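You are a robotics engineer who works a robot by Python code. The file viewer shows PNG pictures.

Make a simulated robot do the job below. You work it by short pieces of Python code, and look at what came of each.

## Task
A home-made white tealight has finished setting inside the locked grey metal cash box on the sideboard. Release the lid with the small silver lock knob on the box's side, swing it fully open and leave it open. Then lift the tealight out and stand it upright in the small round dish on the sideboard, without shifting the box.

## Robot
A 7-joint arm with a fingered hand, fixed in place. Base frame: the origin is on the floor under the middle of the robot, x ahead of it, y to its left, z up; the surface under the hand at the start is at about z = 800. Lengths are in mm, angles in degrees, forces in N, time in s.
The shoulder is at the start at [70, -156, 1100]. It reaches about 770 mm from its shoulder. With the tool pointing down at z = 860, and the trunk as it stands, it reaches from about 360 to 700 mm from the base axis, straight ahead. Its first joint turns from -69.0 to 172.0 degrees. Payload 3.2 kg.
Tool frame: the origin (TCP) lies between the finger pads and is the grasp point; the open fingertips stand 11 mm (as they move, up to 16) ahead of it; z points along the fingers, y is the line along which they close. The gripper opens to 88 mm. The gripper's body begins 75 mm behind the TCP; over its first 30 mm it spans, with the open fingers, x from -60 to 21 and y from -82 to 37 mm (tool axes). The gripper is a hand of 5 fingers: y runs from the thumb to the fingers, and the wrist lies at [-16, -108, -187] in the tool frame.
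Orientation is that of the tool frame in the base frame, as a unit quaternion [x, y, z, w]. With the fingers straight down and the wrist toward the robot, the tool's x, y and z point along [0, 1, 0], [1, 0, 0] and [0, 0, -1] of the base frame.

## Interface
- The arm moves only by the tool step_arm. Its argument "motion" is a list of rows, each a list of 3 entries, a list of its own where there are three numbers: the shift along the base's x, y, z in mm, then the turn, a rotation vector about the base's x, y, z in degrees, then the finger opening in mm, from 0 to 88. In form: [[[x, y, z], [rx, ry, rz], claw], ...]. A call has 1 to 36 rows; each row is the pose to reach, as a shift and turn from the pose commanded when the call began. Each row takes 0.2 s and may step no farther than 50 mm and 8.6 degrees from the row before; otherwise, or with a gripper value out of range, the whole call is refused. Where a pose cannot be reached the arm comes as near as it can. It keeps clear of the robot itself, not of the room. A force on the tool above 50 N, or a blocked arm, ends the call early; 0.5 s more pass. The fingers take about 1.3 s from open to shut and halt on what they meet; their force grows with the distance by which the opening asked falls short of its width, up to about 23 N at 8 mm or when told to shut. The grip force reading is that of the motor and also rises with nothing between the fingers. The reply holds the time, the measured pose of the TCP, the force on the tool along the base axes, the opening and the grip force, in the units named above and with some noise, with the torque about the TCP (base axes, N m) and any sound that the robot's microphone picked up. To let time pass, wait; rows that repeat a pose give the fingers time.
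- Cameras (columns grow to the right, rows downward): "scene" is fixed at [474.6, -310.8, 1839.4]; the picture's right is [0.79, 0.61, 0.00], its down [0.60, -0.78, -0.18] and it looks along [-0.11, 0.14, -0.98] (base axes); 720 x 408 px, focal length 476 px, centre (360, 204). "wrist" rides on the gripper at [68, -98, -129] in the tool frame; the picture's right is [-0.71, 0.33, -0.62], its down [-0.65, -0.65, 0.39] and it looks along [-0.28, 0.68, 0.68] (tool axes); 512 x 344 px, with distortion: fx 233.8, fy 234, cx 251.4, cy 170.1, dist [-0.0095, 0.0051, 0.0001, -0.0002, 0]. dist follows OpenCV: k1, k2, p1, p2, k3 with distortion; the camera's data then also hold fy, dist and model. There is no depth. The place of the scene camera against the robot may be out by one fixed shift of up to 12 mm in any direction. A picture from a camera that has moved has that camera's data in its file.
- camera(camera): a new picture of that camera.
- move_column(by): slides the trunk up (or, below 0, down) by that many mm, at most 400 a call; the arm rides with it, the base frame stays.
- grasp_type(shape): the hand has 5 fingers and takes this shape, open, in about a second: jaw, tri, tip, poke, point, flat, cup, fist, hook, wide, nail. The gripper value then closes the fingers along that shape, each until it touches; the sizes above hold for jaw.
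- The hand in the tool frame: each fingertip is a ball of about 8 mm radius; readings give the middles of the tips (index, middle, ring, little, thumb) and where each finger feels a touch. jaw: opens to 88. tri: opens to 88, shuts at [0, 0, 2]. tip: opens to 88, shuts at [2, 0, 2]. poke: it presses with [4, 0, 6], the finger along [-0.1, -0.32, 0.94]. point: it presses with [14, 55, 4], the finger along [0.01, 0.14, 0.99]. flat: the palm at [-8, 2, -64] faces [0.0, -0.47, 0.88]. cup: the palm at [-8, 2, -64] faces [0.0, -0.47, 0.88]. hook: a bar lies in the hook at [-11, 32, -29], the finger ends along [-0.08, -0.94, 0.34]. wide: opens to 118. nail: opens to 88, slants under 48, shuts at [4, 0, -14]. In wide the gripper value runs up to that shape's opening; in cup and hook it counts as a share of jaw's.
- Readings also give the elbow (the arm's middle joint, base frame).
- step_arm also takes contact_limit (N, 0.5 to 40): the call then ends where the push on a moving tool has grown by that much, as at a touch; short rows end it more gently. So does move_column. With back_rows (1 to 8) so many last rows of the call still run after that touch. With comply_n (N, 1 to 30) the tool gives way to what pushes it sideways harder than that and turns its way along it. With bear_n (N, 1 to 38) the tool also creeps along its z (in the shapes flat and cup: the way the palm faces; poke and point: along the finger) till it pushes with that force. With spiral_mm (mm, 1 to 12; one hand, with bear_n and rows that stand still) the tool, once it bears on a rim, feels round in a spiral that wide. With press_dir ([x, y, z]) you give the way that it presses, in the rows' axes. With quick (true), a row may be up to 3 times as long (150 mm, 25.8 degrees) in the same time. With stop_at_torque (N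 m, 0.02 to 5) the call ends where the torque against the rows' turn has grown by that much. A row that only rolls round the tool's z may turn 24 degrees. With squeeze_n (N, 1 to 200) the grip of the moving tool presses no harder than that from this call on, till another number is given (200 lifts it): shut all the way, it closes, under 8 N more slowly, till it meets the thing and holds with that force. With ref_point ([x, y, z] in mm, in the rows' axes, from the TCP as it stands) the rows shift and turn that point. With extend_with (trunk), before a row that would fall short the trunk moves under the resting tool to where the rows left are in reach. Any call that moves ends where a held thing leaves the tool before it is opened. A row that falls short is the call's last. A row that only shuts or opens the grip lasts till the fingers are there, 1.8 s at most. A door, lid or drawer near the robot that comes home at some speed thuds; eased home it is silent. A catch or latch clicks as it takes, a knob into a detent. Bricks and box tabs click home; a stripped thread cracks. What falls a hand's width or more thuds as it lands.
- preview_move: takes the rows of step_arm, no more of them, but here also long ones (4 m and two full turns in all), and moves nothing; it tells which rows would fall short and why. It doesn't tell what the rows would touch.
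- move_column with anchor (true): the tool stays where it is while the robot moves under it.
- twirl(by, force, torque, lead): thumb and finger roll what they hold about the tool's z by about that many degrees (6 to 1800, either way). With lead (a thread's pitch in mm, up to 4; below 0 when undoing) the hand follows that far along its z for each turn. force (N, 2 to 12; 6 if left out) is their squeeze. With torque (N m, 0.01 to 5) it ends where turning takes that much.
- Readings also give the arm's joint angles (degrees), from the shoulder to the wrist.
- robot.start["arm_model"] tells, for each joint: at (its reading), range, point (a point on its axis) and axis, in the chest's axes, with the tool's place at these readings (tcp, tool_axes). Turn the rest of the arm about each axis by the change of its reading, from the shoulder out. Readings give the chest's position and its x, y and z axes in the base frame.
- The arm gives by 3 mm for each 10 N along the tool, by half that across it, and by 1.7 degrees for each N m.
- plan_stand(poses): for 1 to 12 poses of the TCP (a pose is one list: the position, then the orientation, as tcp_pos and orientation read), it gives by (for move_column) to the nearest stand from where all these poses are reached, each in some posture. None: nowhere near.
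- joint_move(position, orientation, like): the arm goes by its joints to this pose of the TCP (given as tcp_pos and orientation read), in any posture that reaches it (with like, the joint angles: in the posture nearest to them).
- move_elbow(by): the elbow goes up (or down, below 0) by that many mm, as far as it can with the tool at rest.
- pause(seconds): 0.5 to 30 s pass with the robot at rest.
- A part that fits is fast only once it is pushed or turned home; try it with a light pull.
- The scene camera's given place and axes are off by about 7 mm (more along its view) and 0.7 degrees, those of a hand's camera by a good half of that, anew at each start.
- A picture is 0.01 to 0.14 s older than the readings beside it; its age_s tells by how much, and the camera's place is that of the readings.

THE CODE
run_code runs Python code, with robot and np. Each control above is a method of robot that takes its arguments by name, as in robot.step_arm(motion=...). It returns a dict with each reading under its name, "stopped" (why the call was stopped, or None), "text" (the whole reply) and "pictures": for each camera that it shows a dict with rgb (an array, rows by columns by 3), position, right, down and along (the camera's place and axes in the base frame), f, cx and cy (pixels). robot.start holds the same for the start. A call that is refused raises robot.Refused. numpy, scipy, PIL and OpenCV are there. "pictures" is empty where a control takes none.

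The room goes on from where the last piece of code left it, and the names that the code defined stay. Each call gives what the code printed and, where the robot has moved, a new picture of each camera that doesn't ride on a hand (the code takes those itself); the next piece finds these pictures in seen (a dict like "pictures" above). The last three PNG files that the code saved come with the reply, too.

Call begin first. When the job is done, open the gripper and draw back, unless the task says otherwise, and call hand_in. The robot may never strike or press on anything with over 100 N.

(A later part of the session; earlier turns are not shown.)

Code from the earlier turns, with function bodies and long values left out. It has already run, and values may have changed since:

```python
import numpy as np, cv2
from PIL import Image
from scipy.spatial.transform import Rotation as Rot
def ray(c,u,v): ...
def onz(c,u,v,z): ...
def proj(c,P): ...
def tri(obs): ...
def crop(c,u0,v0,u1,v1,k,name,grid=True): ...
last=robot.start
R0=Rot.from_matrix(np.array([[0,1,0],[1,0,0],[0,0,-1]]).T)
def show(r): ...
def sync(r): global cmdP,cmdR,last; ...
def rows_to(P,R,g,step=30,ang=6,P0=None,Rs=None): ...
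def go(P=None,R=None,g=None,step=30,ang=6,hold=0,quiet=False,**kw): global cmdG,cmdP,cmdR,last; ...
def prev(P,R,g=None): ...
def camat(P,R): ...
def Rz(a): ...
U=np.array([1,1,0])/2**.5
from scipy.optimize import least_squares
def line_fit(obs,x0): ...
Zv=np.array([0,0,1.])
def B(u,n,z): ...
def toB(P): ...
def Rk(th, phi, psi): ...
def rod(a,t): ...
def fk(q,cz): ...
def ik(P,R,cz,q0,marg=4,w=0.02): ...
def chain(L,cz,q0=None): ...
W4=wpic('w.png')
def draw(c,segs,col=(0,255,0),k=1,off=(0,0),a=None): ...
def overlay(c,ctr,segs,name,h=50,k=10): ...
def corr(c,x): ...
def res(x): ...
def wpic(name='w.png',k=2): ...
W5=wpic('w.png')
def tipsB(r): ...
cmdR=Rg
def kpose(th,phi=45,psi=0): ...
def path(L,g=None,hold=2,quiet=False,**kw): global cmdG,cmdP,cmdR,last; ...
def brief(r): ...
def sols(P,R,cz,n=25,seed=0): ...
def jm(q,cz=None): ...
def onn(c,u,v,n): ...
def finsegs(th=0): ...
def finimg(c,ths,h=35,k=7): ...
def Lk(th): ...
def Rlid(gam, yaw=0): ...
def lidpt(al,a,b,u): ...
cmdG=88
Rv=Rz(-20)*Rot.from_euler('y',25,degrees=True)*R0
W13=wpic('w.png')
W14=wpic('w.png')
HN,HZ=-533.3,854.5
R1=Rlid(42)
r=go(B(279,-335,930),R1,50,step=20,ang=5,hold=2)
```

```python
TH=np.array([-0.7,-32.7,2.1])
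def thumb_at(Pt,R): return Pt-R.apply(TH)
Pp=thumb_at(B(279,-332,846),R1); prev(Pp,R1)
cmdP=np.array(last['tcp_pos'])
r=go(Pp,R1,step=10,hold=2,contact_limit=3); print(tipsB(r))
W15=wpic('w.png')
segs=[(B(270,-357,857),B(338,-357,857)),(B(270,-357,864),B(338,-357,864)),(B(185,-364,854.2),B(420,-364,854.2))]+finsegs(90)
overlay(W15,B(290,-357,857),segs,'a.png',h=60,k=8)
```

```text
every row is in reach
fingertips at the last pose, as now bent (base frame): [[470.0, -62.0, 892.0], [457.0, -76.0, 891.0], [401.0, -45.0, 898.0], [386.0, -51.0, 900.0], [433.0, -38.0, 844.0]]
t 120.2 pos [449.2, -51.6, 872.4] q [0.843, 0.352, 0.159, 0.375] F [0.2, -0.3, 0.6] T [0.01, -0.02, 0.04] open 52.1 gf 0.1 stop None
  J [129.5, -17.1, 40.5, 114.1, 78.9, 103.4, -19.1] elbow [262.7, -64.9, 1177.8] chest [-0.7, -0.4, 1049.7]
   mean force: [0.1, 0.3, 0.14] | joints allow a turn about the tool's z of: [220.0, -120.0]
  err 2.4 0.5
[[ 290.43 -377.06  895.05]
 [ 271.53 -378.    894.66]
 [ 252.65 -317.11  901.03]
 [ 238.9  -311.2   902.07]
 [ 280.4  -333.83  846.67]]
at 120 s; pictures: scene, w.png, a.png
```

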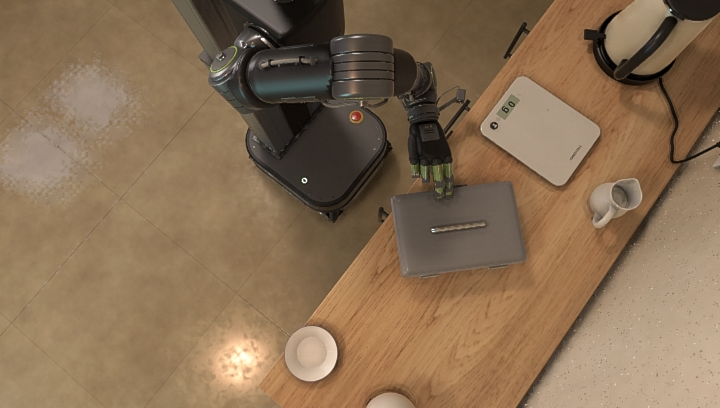

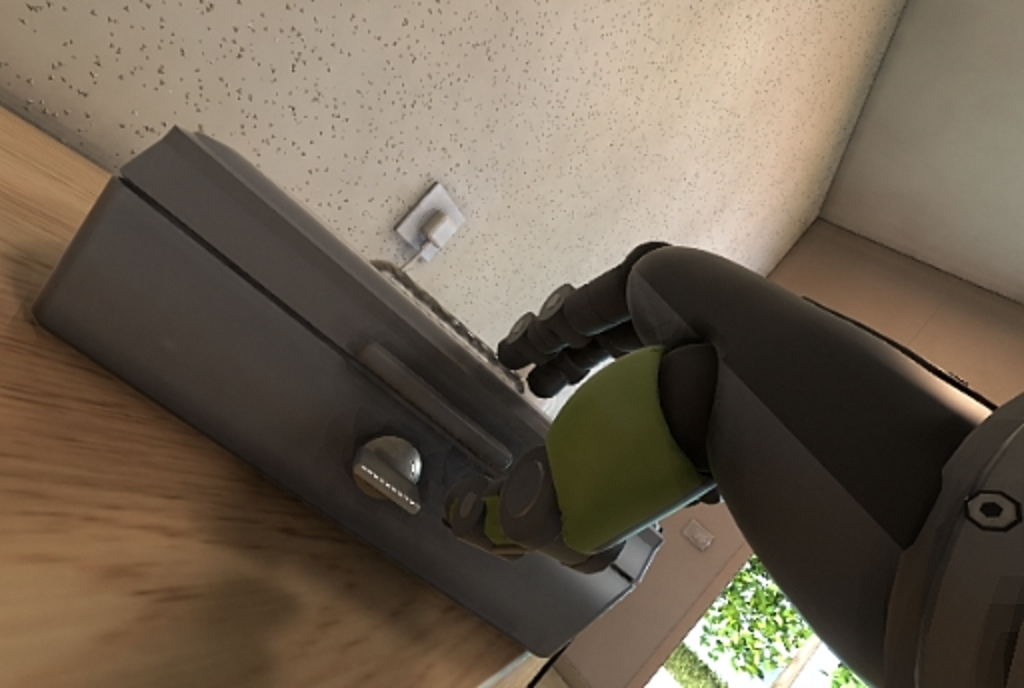

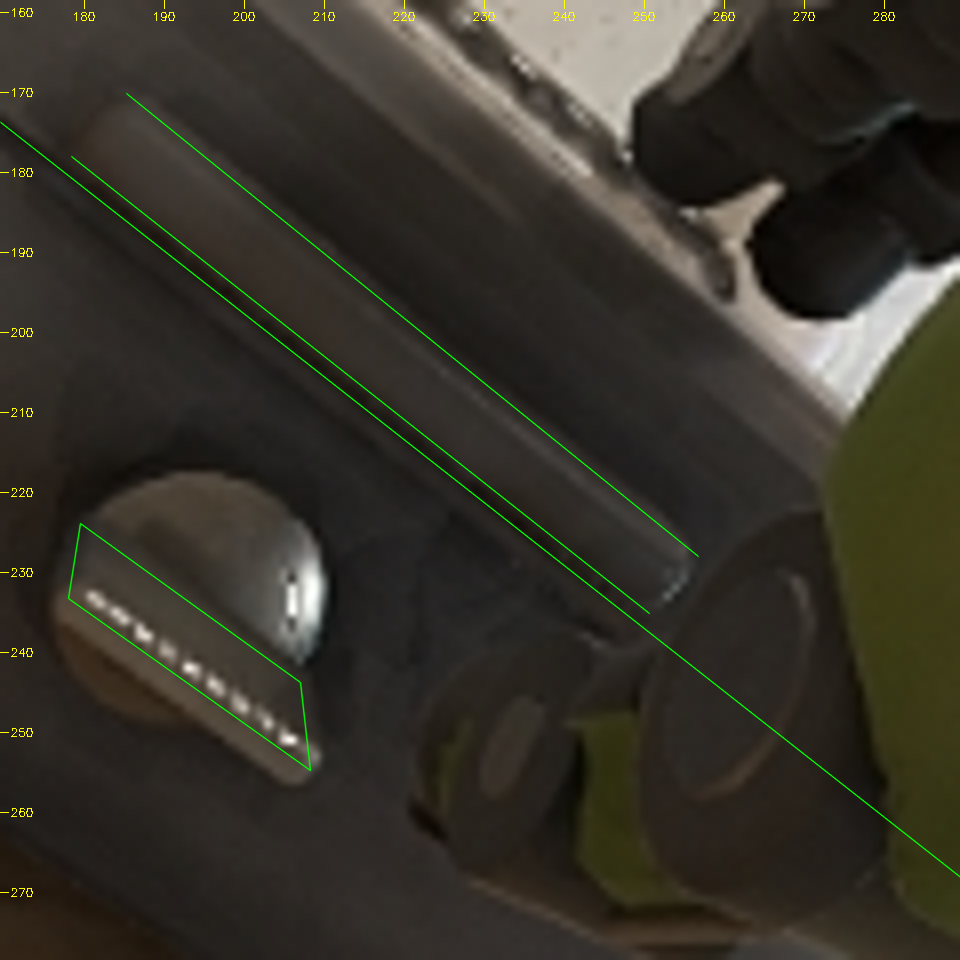

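```python
cmdP=np.array(last['tcp_pos'])
r=go(thumb_at(B(279.5,-348,845.2),R1),R1,step=4,hold=2,contact_limit=2,quiet=True); brief(r); print(tipsB(r)[[0,1,4]])
cmdP=np.array(last['tcp_pos'])
r=go(thumb_at(B(279.5,-357.5,845.2),R1),R1,step=1,hold=2,contact_limit=1.5,quiet=True); brief(r); print(tipsB(r)[[0,1,4]])
W16=wpic('w.png'); overlay(W16,B(290,-357,857),segs,'a.png',h=60,k=8)
```

```text
posB [ 279.31 -369.11  870.7 ] F(u,n,z) [ 0.35 -0.07  0.2 ] T(u,n,z) [-0.02 -0.01  0.02] open 52.1 gf 0.1 ['mean force: [0.15, -0.2, 0.25]']
[[ 288.59 -392.05  893.35]
 [ 269.7  -392.99  892.96]
 [ 278.56 -348.82  844.97]]
t 124.4 pos [465.5, -67.3, 870.7] q [0.843, 0.352, 0.159, 0.374] F [-1.3, 1.2, -0.1] T [-0.01, 0.01, -0.01] open 52.7 gf 0.1 stop stopped in row 11: the force on the tool changed by as much as was asked; the commanded pose now lies on the row's line, as far along as the tool got
  J [129.5, -15.4, 37.2, 114.1, 76.3, 100.7, -19.5] elbow [266.1, -72.1, 1181.3] chest [0.2, 0.1, 1047.8]
   mean force: [-0.74, 0.86, 0.78] | touch: [-, -, -, -, [0.5, -29.4, 6.9]] | joints allow a turn about the tool's z of: [230.0, -160.0] | stopped in row 11: the force on the tool changed by as much as was asked; the commanded pose now lies on the row's line, as far along as the tool got
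  err 1.8 0.5
  posB [ 281.57 -376.75  870.7 ] F(u,n,z) [-0.07  1.77 -0.1 ] T(u,n,z) [ 0.    0.01 -0.01] open 52.7 gf 0.1 ['mean force: [-0.74, 0.86, 0.78]', 'touch: [-, -, -, -, [0.5, -29.4, 6.9]]']
[[ 290.84 -399.72  893.32]
 [ 271.95 -400.66  892.92]
 [ 282.04 -356.12  843.79]]
at 124 s; pictures: scene, w.png, a.png
```

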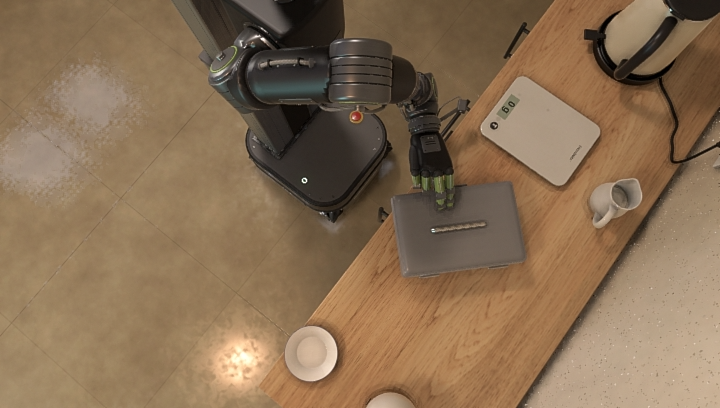

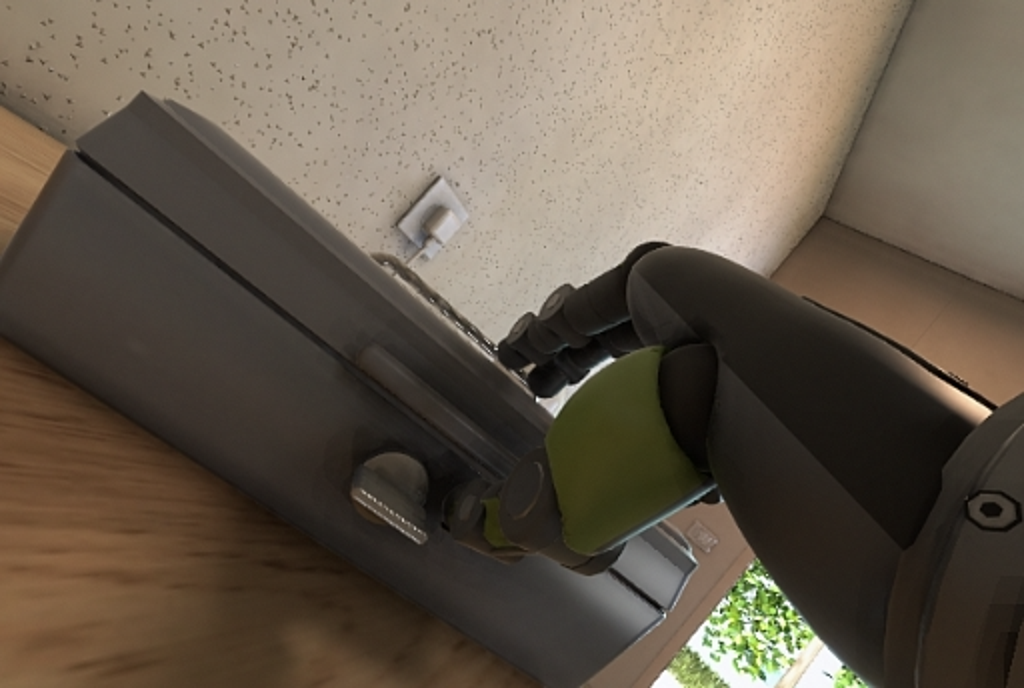

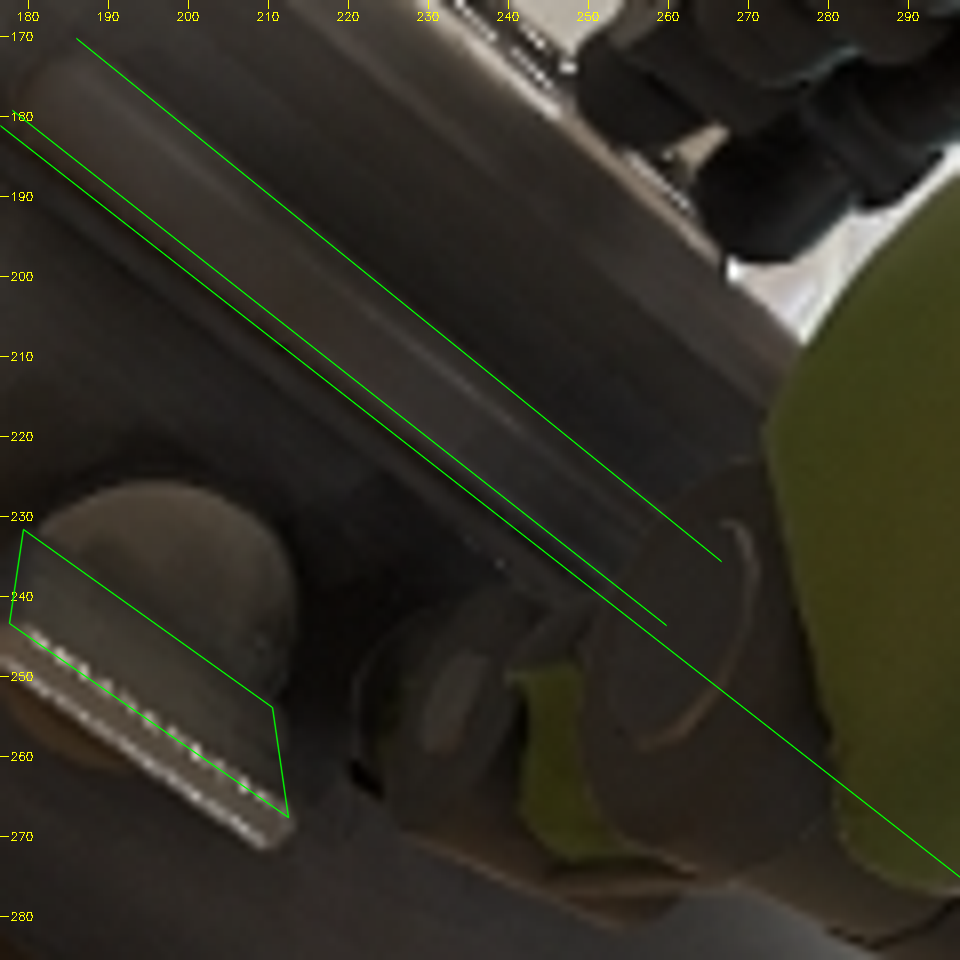

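```python
UL=281.
def lpose(al,gam,a,b,g):
    R=Rlid(gam); th=np.array([-0.3,-(g/2+8.0),2.3]); return lidpt(al,a,b,UL)-R.apply(th),R
print(toB(lpose(-1.2,42,177,-7,50)[0]),toB(cmdP))
L=[lpose(al,42,176.8,-7,50) for al in np.arange(-0.6,6.1,0.6)]
r=path(L,hold=3,contact_limit=8,quiet=True); brief(r); print(tipsB(r)[[0,1,4]])
W17=wpic('w.png')
```

```text
[ 281.3  -376.86  869.86] [ 281.57 -376.75  870.7 ]
  posB [ 279.38 -377.38  889.3 ] F(u,n,z) [-1.63  0.92 -1.5 ] T(u,n,z) [-0.03  0.01  0.  ] open 51.3 gf 0.2 ['mean force: [-1.85, 0.93, -2.0]', 'touch: [-, -, -, -, [-0.3, -27.0, -3.2]]']
[[ 288.43 -400.45  911.92]
 [ 269.53 -401.2   911.52]
 [ 279.93 -356.74  864.16]]
at 128 s; pictures: scene, w.png
```

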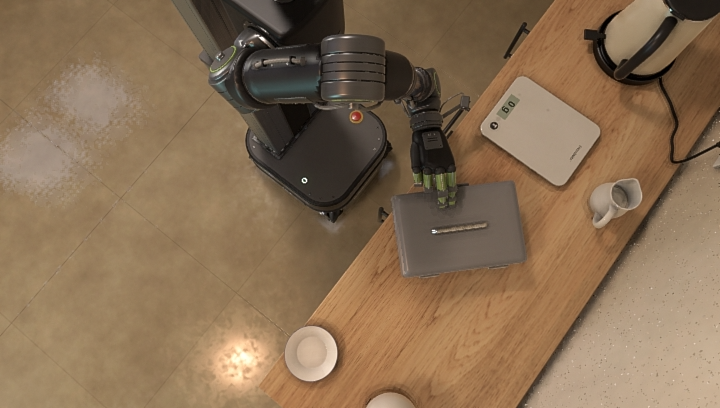

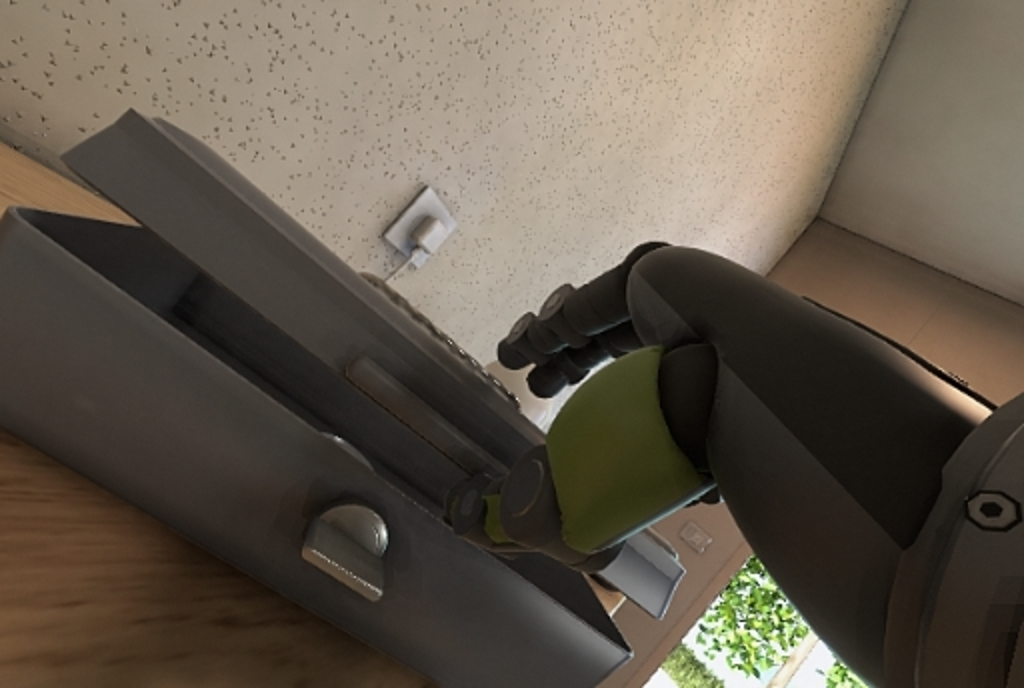

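```python
L=[lpose(6+18*t,42+8*t,176.8-10*max(0,(t-0.3)/0.7),-7,50) for t in np.linspace(0,1,19)[1:]]
r=path(L,hold=3,contact_limit=4,quiet=True); brief(r); print(tipsB(r)[[0,1,4]],r['joint angles'])
W18=wpic('w.png')
```

```text
posB [ 280.86 -401.64  937.1 ] F(u,n,z) [-0.42  2.26 -1.9 ] T(u,n,z) [ 0.01  0.   -0.01] open 52.0 gf 0.0 ['mean force: [-1.58, 0.84, -1.1]', 'touch: [-, -, -, -, [-0.8, -29.1, -4.7]]']
[[ 290.11 -427.48  956.39]
 [ 271.21 -428.26  955.98]
 [ 280.22 -377.71  913.67]] [143.3, -0.4, 41.3, 119.6, 76.6, 93.5, -34.3]
at 132 s; pictures: scene, w.png
```

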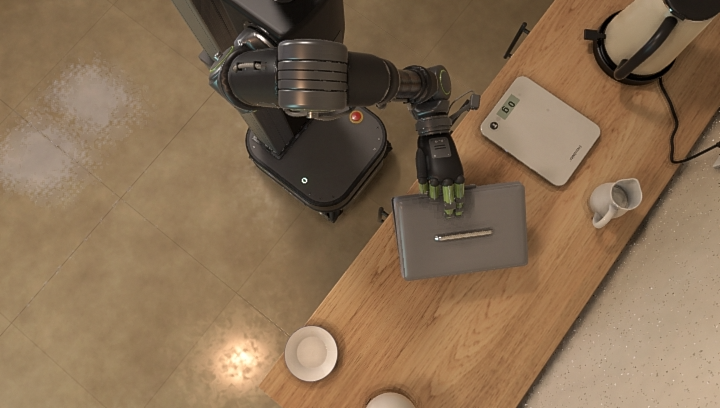

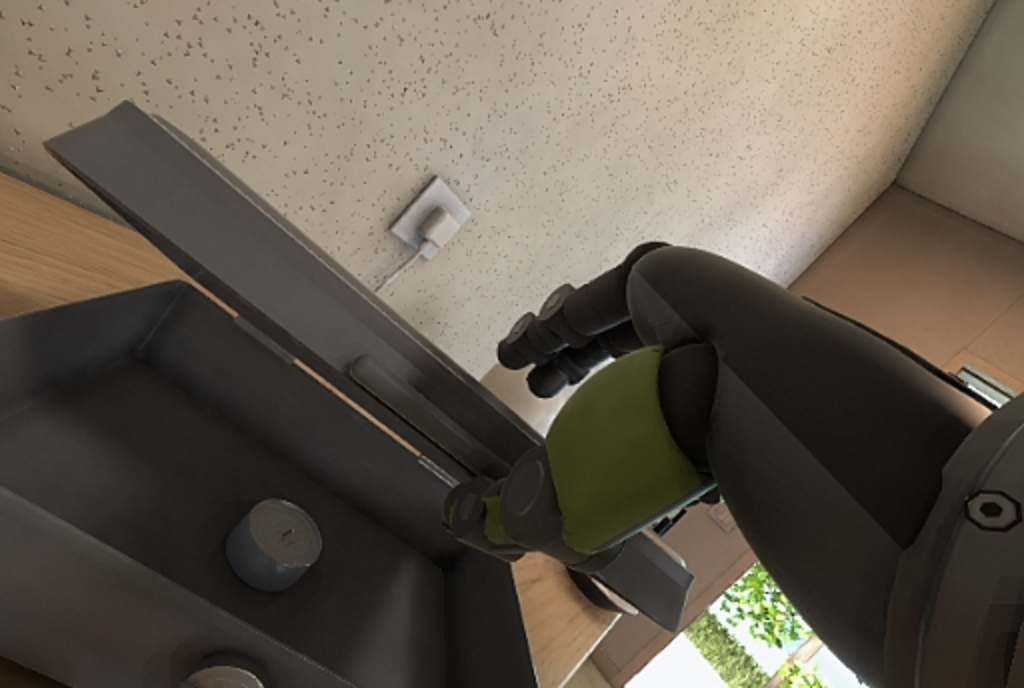

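```python
def path2(L,G,hold=2,**kw):
    global cmdP,cmdR,cmdG,last
    rows=[[list(map(float,P-cmdP)),list(map(float,(R*cmdR.inv()).as_rotvec(degrees=True))),float(g)] for (P,R),g in zip(L,G)]
    rows+=[rows[-1]]*hold
    r=robot.step_arm(motion=rows,**kw); last=r; cmdG=G[-1]; P,R=L[-1]
    err=np.linalg.norm(np.array(r['tcp_pos'])-P)
    if r['stopped'] or err>6: sync(r); print('resynced',r['stopped'],err)
    else: cmdP=np.array(P,float); cmdR=R
    return r
def lidco(Pb,al):
    t=np.radians(al); dn,dz=Pb[1]-HN,Pb[2]-HZ
    return np.array([dn*np.cos(t)+dz*np.sin(t),-dn*np.sin(t)+dz*np.cos(t)])
ts=np.linspace(0,1,25)[1:]
G=[50-14*min(1,t*3) for t in ts]
L=[lpose(24+41*t,50+30*t,166.8-3*t,-7,g) for t,g in zip(ts,G)]
r=path2(L,G,hold=3,contact_limit=4); brief(r); print([lidco(p,65) for p in tipsB(r)[[0,1,4]]],r['joint angles'])
W19=wpic('w.png')
```

```text
resynced stopped in row 18: the held thing left the tool; the commanded pose is now the measured one 39.26970969118522
  posB [ 279.02 -448.31  988.4 ] F(u,n,z) [ 0.42  0.42 -0.7 ] T(u,n,z) [ 0.01 -0.01 -0.04] open 37.6 gf 0.1 ['touch: [-, -, -, -, [0.1, -23.1, -3.5]]']
[array([151.77,   4.77]), array([151.44,   3.55]), array([158.33, -50.26])] [150.7, 20.5, 41.8, 112.4, 84.3, 81.9, -62.7]
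at 136 s; pictures: scene, w.png
```

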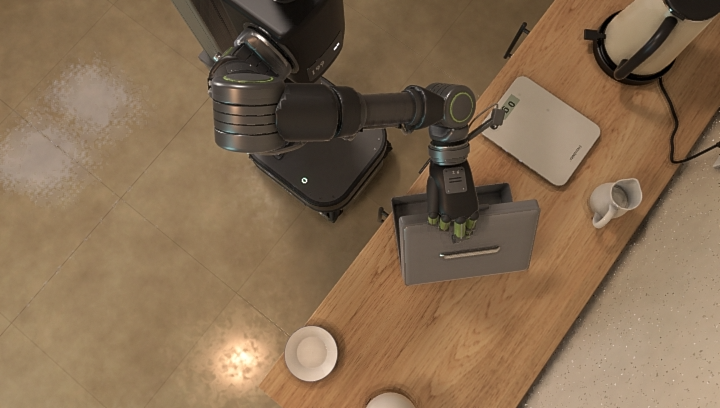

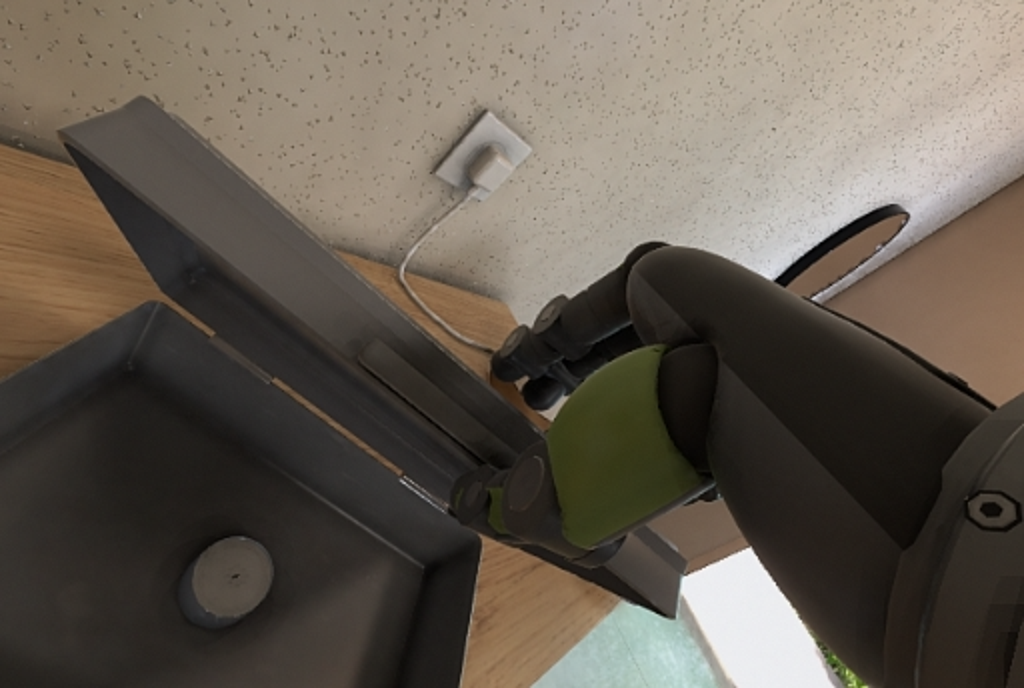

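```python
def onu(c,u,v,uu):
    o,d=ray(c,u,v); return toB(o+d*(uu-o@U)/(d@U))
print(last['text'])
tb=tipsB(last); print(tb[[0,1,4]],[lidco(p,50) for p in tb[[0,1,4]]])
def lidsegs(al):
    s=[(lidpt(al,a,b,185),lidpt(al,a,b,422)) for a,b in [(169,0.7),(169,22),(158,27.5)]]
    s+=[(lidpt(al,177,2,270),lidpt(al,177,2,338)),(lidpt(al,3,0.7,427),lidpt(al,165,0.7,427))]
    return s
def full(c,segs,name='w.png',k=2):
    a=np.array(Image.fromarray(c['rgb']).resize((c['rgb'].shape[1]*k,c['rgb'].shape[0]*k),Image.BICUBIC)); draw(c,segs,k=k,a=a); Image.fromarray(a).save(name)
full(W19,lidsegs(50.5),k=3)
```

```text
time_s: 136.2
tcp_pos: [514.3, -119.7, 988.4]
orientation: [0.91, 0.377, 0.065, 0.162]
force: [0.0, 0.6, -0.7]
torque: [0.01, 0.0, -0.04]
opening: 37.6
grasp_force: 0.1
shape: tri
fingertips: [[8.9, 25.6, 3.3], [-9.2, 24.4, 3.8], [-28.1, -3.5, -46.9], [-42.1, -5.4, -52.4], [-0.1, -29.8, 1.5]]
touch: [-, -, -, -, [0.1, -23.1, -3.5]]
joint angles: [150.7, 20.5, 41.8, 112.4, 84.3, 81.9, -62.7]
elbow: [203.9, -227.3, 1246.0]
joints allow a turn about the tool's z of: [260.0, -80.0]
trunk travel left (down, up): [-675.0, 165.0]
chest position: [0.5, -0.0, 1047.8]
chest axes: [[1.0, 0.0, -0.0006], [0.0, 1.0, 0.0001], [0.0006, -0.0001, 1.0]]
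stopped in row 18: the held thing left the tool; the commanded pose is now the measured one
[[ 287.93 -473.49  994.06]
 [ 269.83 -472.52  993.25]
 [ 278.89 -420.84  976.75]] [array([145.36,  43.89]), array([145.36,  42.63]), array([165.94,  -7.57])]
at 136 s; pictures: w.png
```

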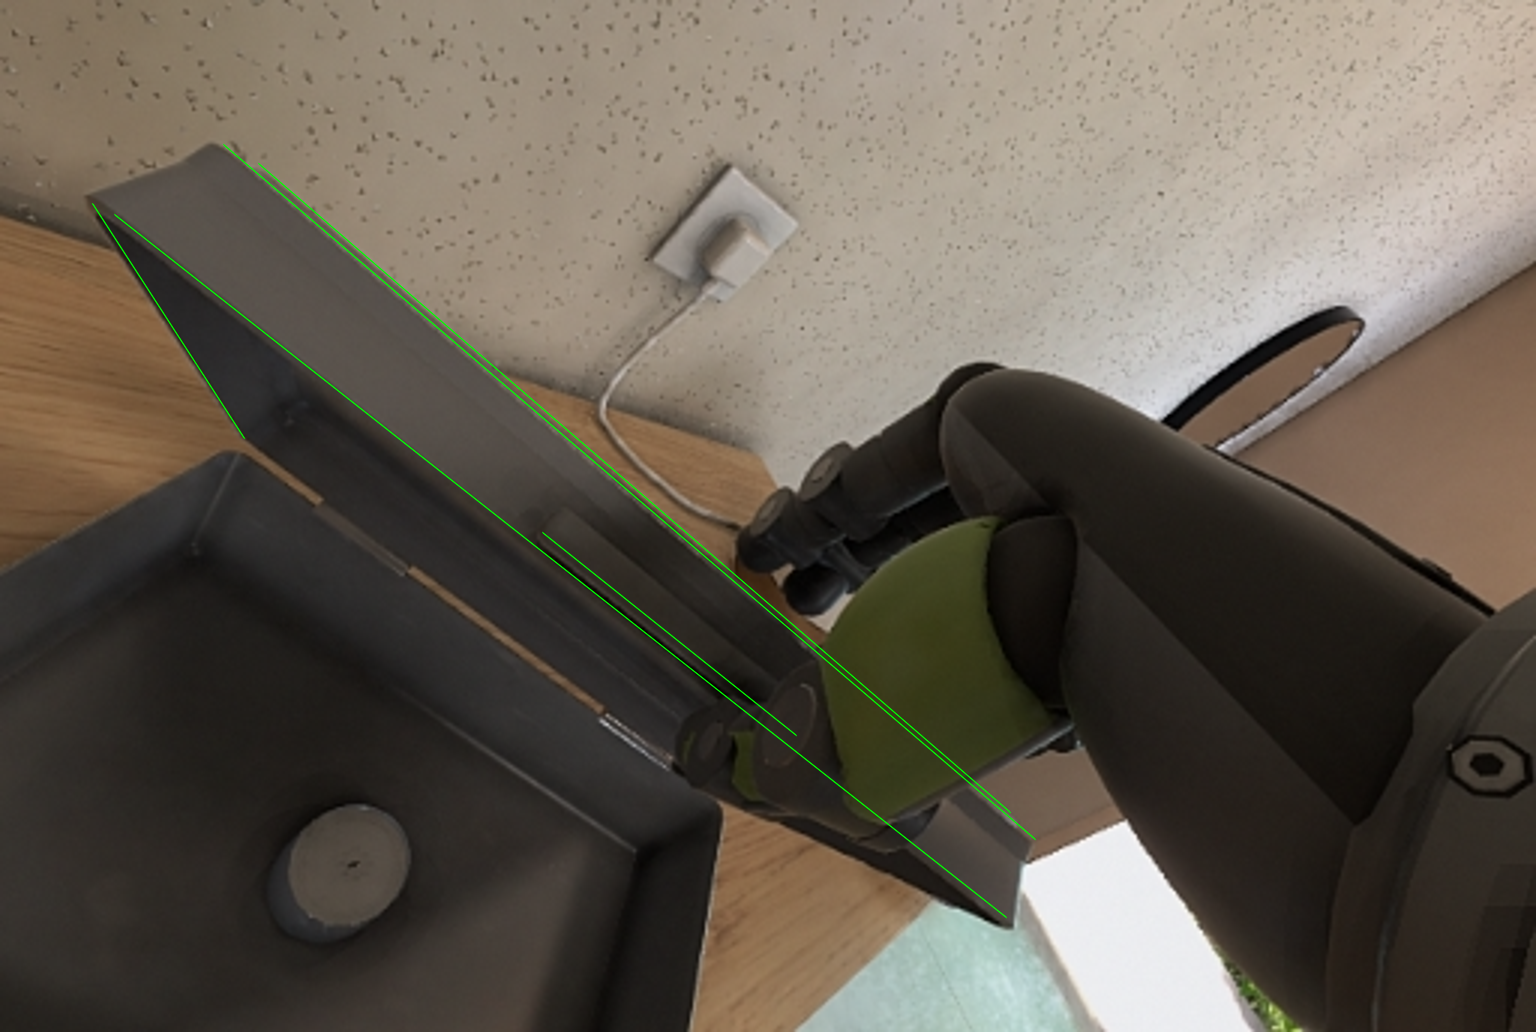

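```python
def lpose(al,gam,a,b,g):
    R=Rlid(gam); th=np.array([-0.3,-(g/2+9.0),2.0]); return lidpt(al,a,b,UL)-R.apply(th),R
UL=279.5
ts=np.linspace(0,1,21)[1:]
G=[31]*len(ts)
L=[lpose(50+32*t,69+24*t,166-3*t,-7,37-6*min(1,3*t)) for t in ts]
r=path2(L,G,hold=3,contact_limit=3); brief(r); print([lidco(p,82) for p in tipsB(r)[[0,1,4]]],r['joint angles'])
W20=wpic(None); full(W20,lidsegs(82))
```

```text
posB [ 280.79 -526.72 1016.  ] F(u,n,z) [ 0.14 -0.57  0.3 ] T(u,n,z) [ 0.03 -0.01  0.  ] open 33.9 gf 0.1 ['mean force: [0.49, -0.03, -0.04]']
[array([153.45,  39.2 ]), array([153.54,  39.19]), array([163.41,  -7.57])] [141.8, 30.0, 44.6, 83.1, 100.1, 79.5, -97.1]
at 142 s; pictures: scene, w.png
```

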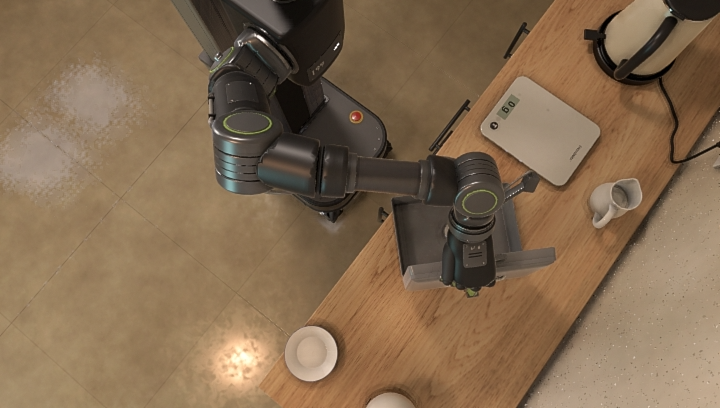

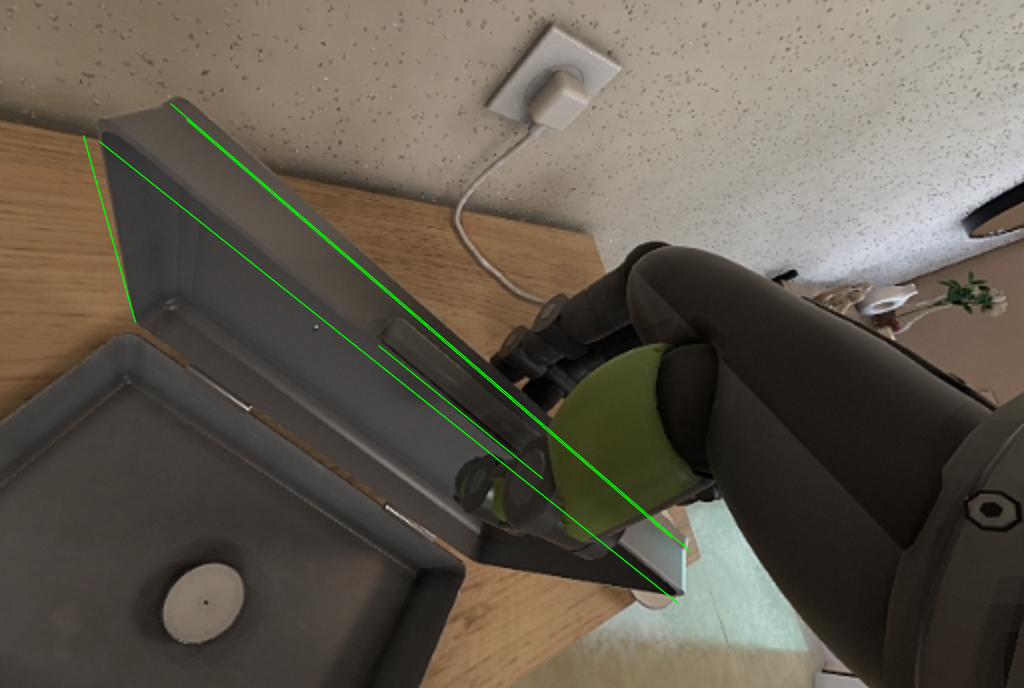

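```python
ts=np.linspace(0,1,25)[1:]
L=[lpose(82+22*t,93+14*t,163-2*t,-7,31) for t in ts]
r=path2(L,[31]*len(L),hold=3,contact_limit=2); brief(r)
def alpha_now(r):
    p=tipsB(r)[4]; return np.degrees(np.arctan2(p[2]-HZ,p[1]-HN))+2.5
al=alpha_now(r); print(al,[lidco(p,al) for p in tipsB(r)[[0,1,4]]],r['joint angles'])
W21=wpic(None); full(W21,lidsegs(al))
```

```text
posB [ 282.14 -589.16 1008.2 ] F(u,n,z) [ 0.85 -1.13 -0.3 ] T(u,n,z) [-0.01  0.06 -0.03] open 29.8 gf 0.0 ['mean force: [1.45, -0.38, -0.41]', 'touch: [[7.8, 9.2, 1.7], -, -, -, [-0.1, -18.6, -1.1]]']
103.64195646162132 [array([160.04,  32.84]), array([157.01,  40.92]), array([160.71,  -7.02])] [125.3, 24.5, 49.7, 46.8, 111.5, 85.6, -122.2]
at 148 s; pictures: scene, w.png
```

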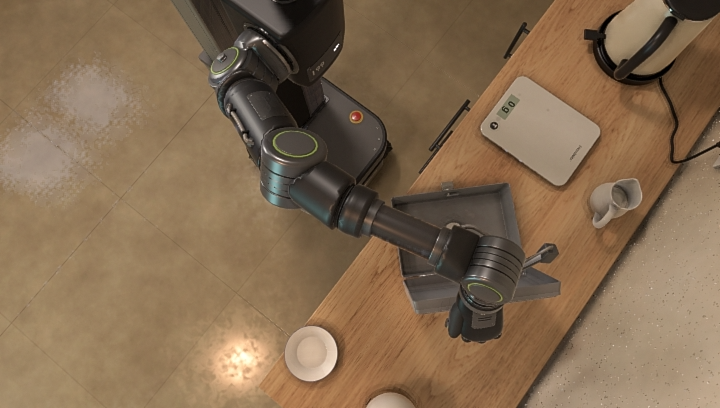

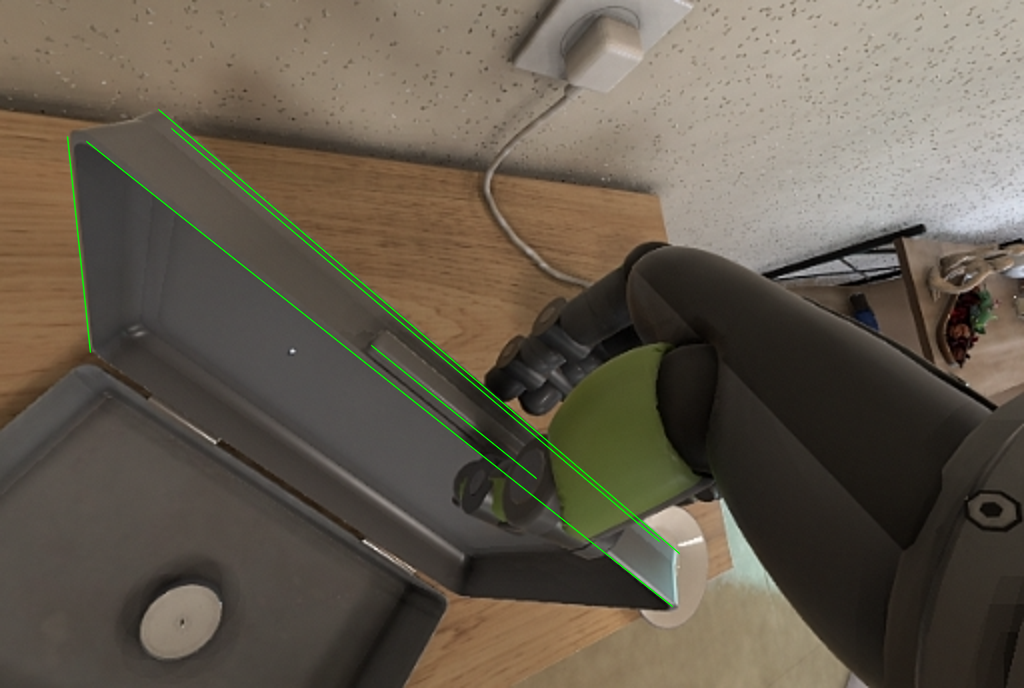

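```python
for a0,a1 in [(104,108),(108,112),(112,116)]:
    L=[lpose(a,107+(a-104)*0.8,160,-7,31) for a in np.linspace(a0,a1,7)[1:]]
    r=path2(L,[31]*len(L),hold=3,contact_limit=2); brief(r)
    al=alpha_now(r); print(al,toB(r['mean force']) if 'mean force' in r else None,[lidco(p,al) for p in tipsB(r)[[0,1,4]]],r['joint angles'])
    if r['stopped'] or ('mean force' in r and toB(r['mean force'])[1]>0.3): break
W22=wpic(None); full(W22,lidsegs(al))
```

```text
resynced stopped in row 4: the force on the tool changed by as much as was asked; the commanded pose now lies on the row's line, as far along as the tool got 8.744992502606037
  posB [ 281.29 -592.27 1006.5 ] F(u,n,z) [-0.07  1.91  0.3 ] T(u,n,z) [-0.04 -0.01  0.03] open 29.3 gf 0.2 ['touch: [-, -, -, -, [0.5, -19.5, -4.6]]']
105.20460903809753 None [array([158.  ,  38.65]), array([156.59,  39.95]), array([161.34,  -7.04])] [123.1, 23.3, 50.4, 42.2, 112.6, 86.6, -124.7]
at 149 s; pictures: scene, w.png
```

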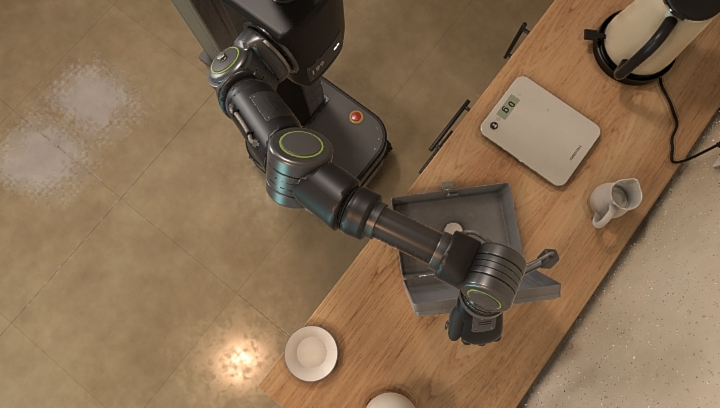

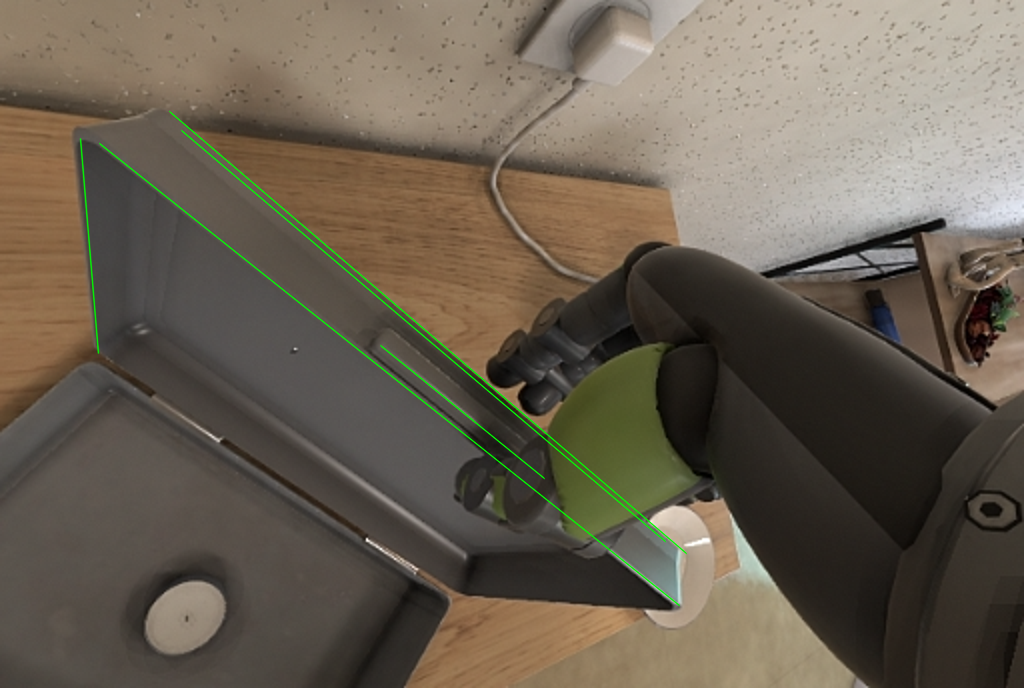

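```python
r=robot.pause(seconds=1); brief(r)
r=go(g=62,hold=3,quiet=True); brief(r)
r=go(cmdP+Zv*55,step=8,hold=1,contact_limit=3,quiet=True); brief(r)
W23=wpic(None); full(W23,lidsegs(105),'a.png')
r=go(B(290,-480,1090),Rlid(100),step=20,hold=2)
W24=wpic(None); full(W24,lidsegs(105))
```

```text
posB [ 281.29 -592.56 1006.5 ] F(u,n,z) [-0.07  1.63 -0.4 ] T(u,n,z) [-0.04 -0.02  0.01] open 29.9 gf 0.1 ['mean force: [-1.26, 1.11, -0.23]', 'touch: [-, -, -, -, [-0.6, -18.4, -4.3]]']
  posB [ 281.29 -592.98 1006.5 ] F(u,n,z) [-1.27  1.13 -0.5 ] T(u,n,z) [-0.01 -0.01  0.01] open 61.1 gf 0.0 ['mean force: [-0.44, 0.26, -0.1]']
  posB [ 281.71 -591.   1060.3 ] F(u,n,z) [0.28 0.85 0.1 ] T(u,n,z) [ 0.01 -0.03  0.03] open 61.1 gf 0.1 []
t 156.4 pos [544.7, -136.8, 1088.1] q [0.921, 0.378, -0.034, -0.084] F [-0.6, 0.2, 0.8] T [-0.02, 0.03, -0.01] open 61.1 gf 0.0 stop None
  J [143.6, 25.3, 52.6, 71.5, 110.2, 92.6, -103.9] elbow [221.8, -244.0, 1228.4] chest [0.8, -0.9, 1048.8]
   mean force: [-0.09, 0.11, 0.19] | joints allow a turn about the tool's z of: [40.0, -70.0]
  err 3.1 0.6
at 156 s; pictures: scene, a.png, w.png
```

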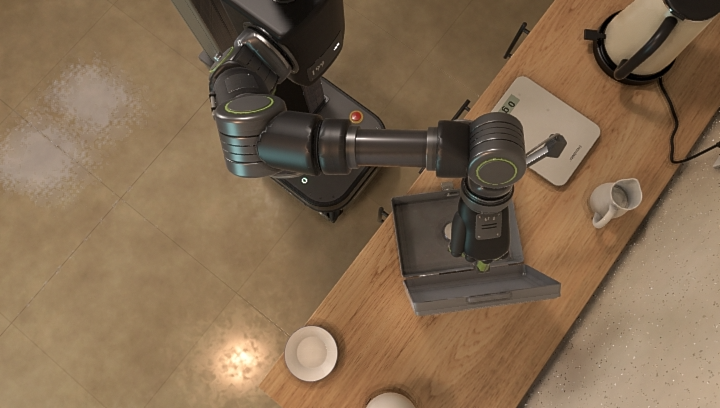

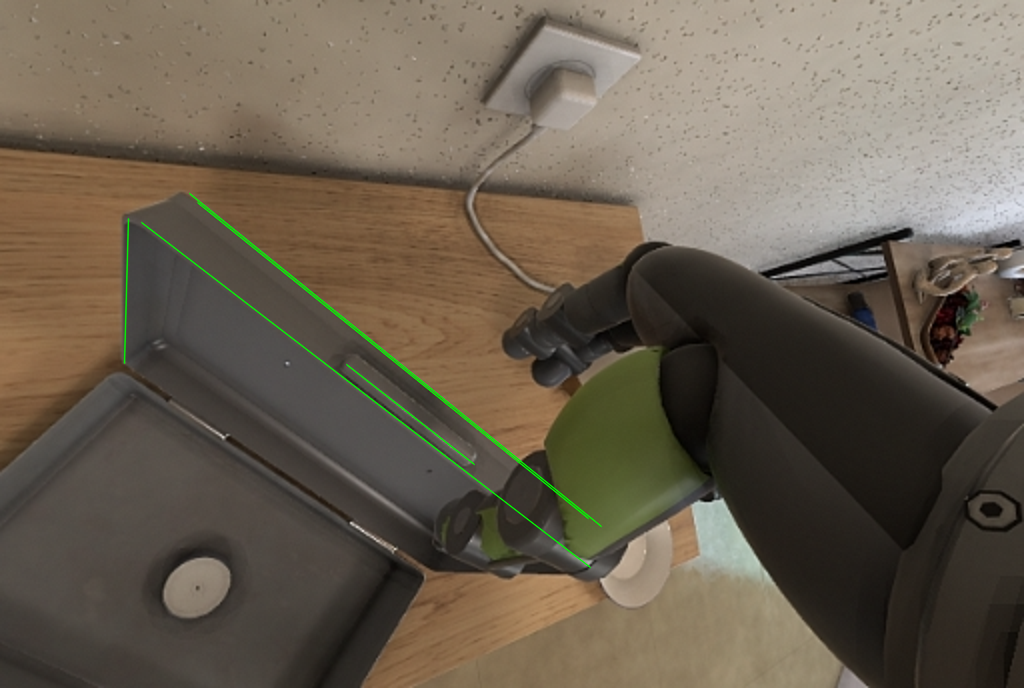

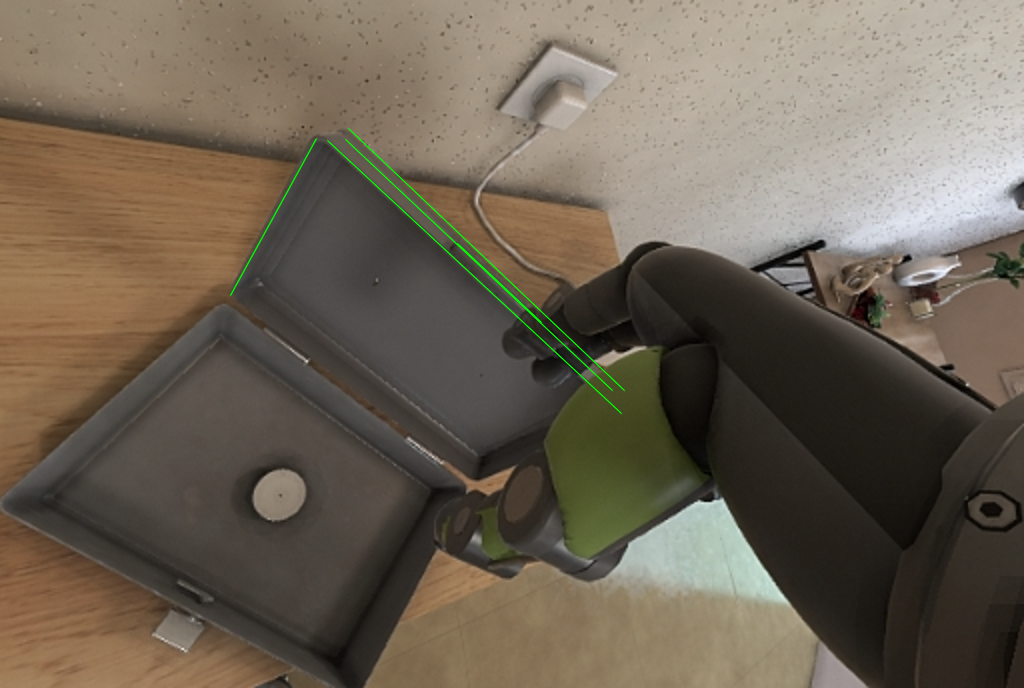

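```python
def tiles(items,h=30,k=8,gain=1.4,name='a.png'):
    ims=[]
    for c,u,v in items:
        crop(c,u-h,v-h,u+h,v+h,k,name); ims.append(np.array(Image.open(name)))
    Image.fromarray(np.clip(np.hstack(ims)*gain,0,255).astype(np.uint8)).save(name)
tiles([(W18,138,272),(W19,114,290),(W24,139,247)],gain=1.7)
tiles([(W14,244,212),(W4,162,84),(W5,166,63)],h=40,k=6,gain=1,name='b.png')
```

```text
at 156 s; pictures: a.png, b.png
```

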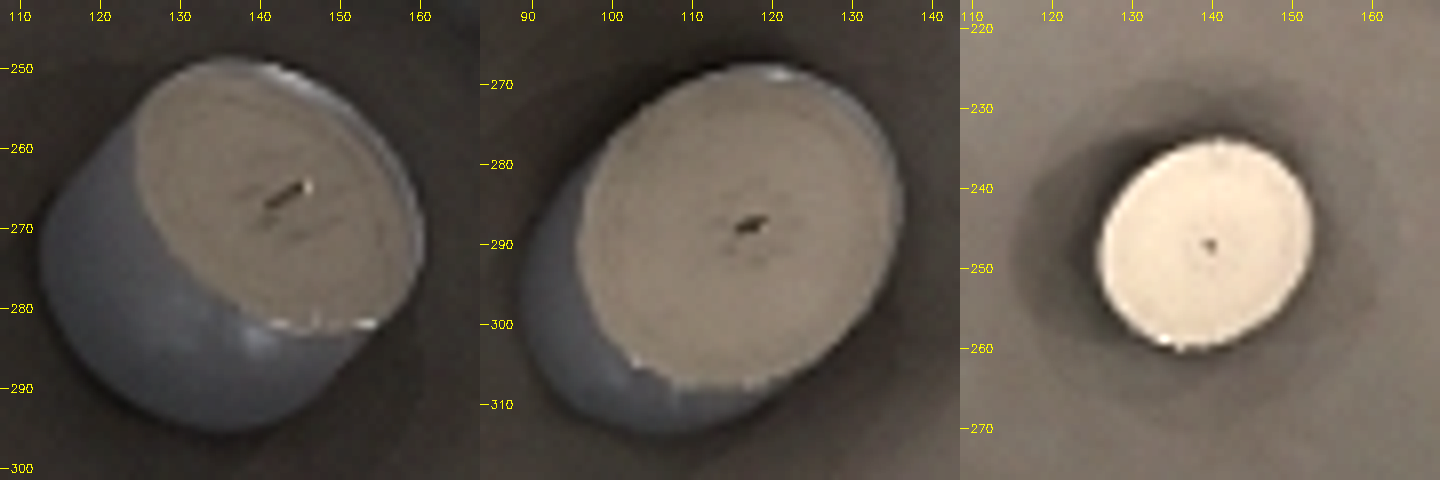

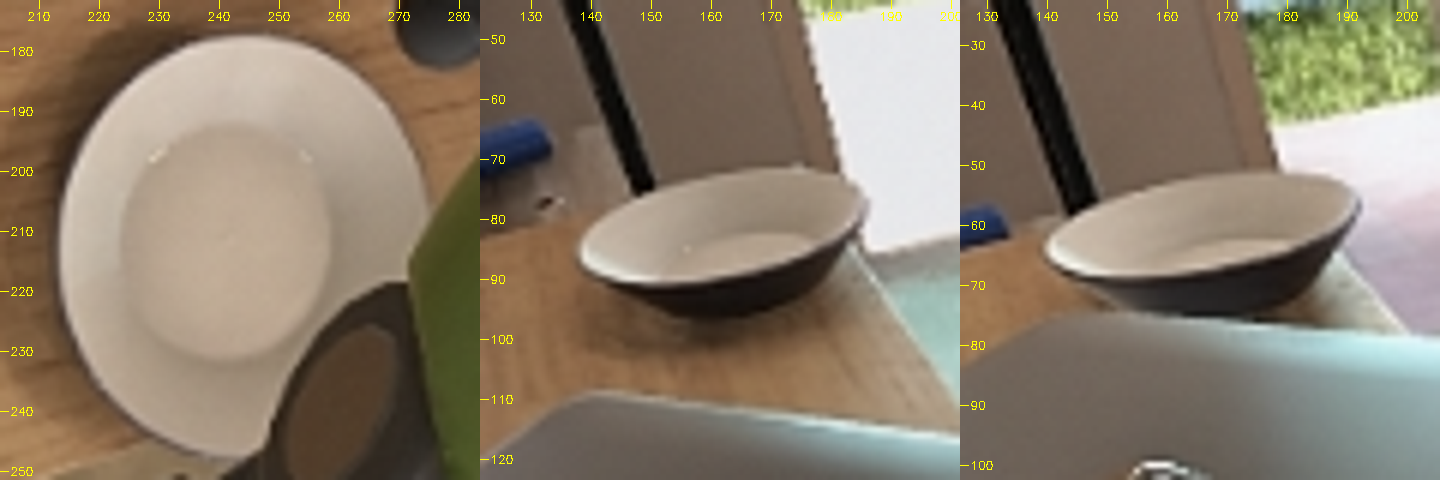

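```python
def circ_fit(obs,x0):
    t=np.linspace(0,2*np.pi,361)
    def f(x):
        out=[]
        for c,ps in obs:
            C=np.array([proj(c,[x[0]+x[3]*np.cos(a),x[1]+x[3]*np.sin(a),x[2]]) for a in t[::3]]); ctr=proj(c,x[:3])
            for p in ps:
                p=np.array(p,float); A=C[:-1];D=C[1:]-A; s=np.clip(((p-A)*D).sum(1)/(D*D).sum(1),0,1); Q=A+D*s[:,None]; d=np.linalg.norm(Q-p,axis=1); i=d.argmin()
                out.append(d[i]*np.sign(np.linalg.norm(p-ctr)-np.linalg.norm(Q[i]-ctr)))
        return out
    s=least_squares(f,x0,diff_step=1e-4); return s.x,np.sqrt(np.mean(s.fun**2))
def tp(c0,u0,v0,h,k,i,pts): return (c0,[((x-i*2*h*k)/k+u0-h-.5,y/k+v0-h-.5) for x,y in pts])
obs=[tp(W18,138,272,30,8,0,[(135,135),(225,58),(330,90),(424,225),(380,318),(320,335),(200,272)]),
tp(W19,114,290,30,8,1,[(577,240),(640,120),(765,62),(903,200),(850,320),(715,390),(635,362)]),
tp(W24,139,247,30,8,2,[(1097,255),(1140,168),(1220,138),(1313,225),(1270,312),(1185,351)])]
TL,e=circ_fit(obs,[535,-120,828,19]); print(TL,e,toB(TL[:3]))
obs=[tp(W14,244,212,40,6,0,[(60,240),(120,100),(250,35),(380,110),(425,215),(110,390),(230,457)]),
tp(W4,162,84,40,6,1,[(579,250),(650,197),(790,168),(866,207),(790,262),(660,285)]),
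tp(W5,166,63,40,6,2,[(1045,250),(1120,198),(1260,172),(1360,205),(1290,254),(1140,279)])]
DS,e=circ_fit(obs,[465,-475,828,55]); print(DS,e)
for z in [803,806,809]:
    ps=np.array([onz(W14,u,v,z) for u,v in tp(W14,244,212,40,6,0,[(121,240),(228,124),(331,235),(228,362)])[1]]); print(z,ps.mean(0),np.linalg.norm(ps-ps.mean(0),axis=1))
# tealight bottom
for z in [801,803,805]:
    ps=np.array([onz(W18,u,v,z) for u,v in tp(W18,138,272,30,8,0,[(40,260),(90,375),(225,432)])[1]]); print(z,np.linalg.norm(ps[:,:2]-TL[:2],axis=1))
```

```text
[ 530.11 -100.55  821.6    18.97] 0.5778382109966785 [ 303.74 -445.94  821.6 ]
[ 445.13 -479.22  821.7    53.36] 0.6680165996915223
803 [ 446.41 -480.14  803.  ] [31.25 31.19 31.88 32.28]
806 [ 446.81 -478.75  806.  ] [30.98 30.92 31.6  32.  ]
809 [ 447.22 -477.36  809.  ] [30.71 30.65 31.33 31.72]
801 [15.96 14.75 16.79]
803 [16.99 16.97 17.96]
805 [18.26 19.2  19.33]
at 156 s; pictures: none, as the robot has not moved
```

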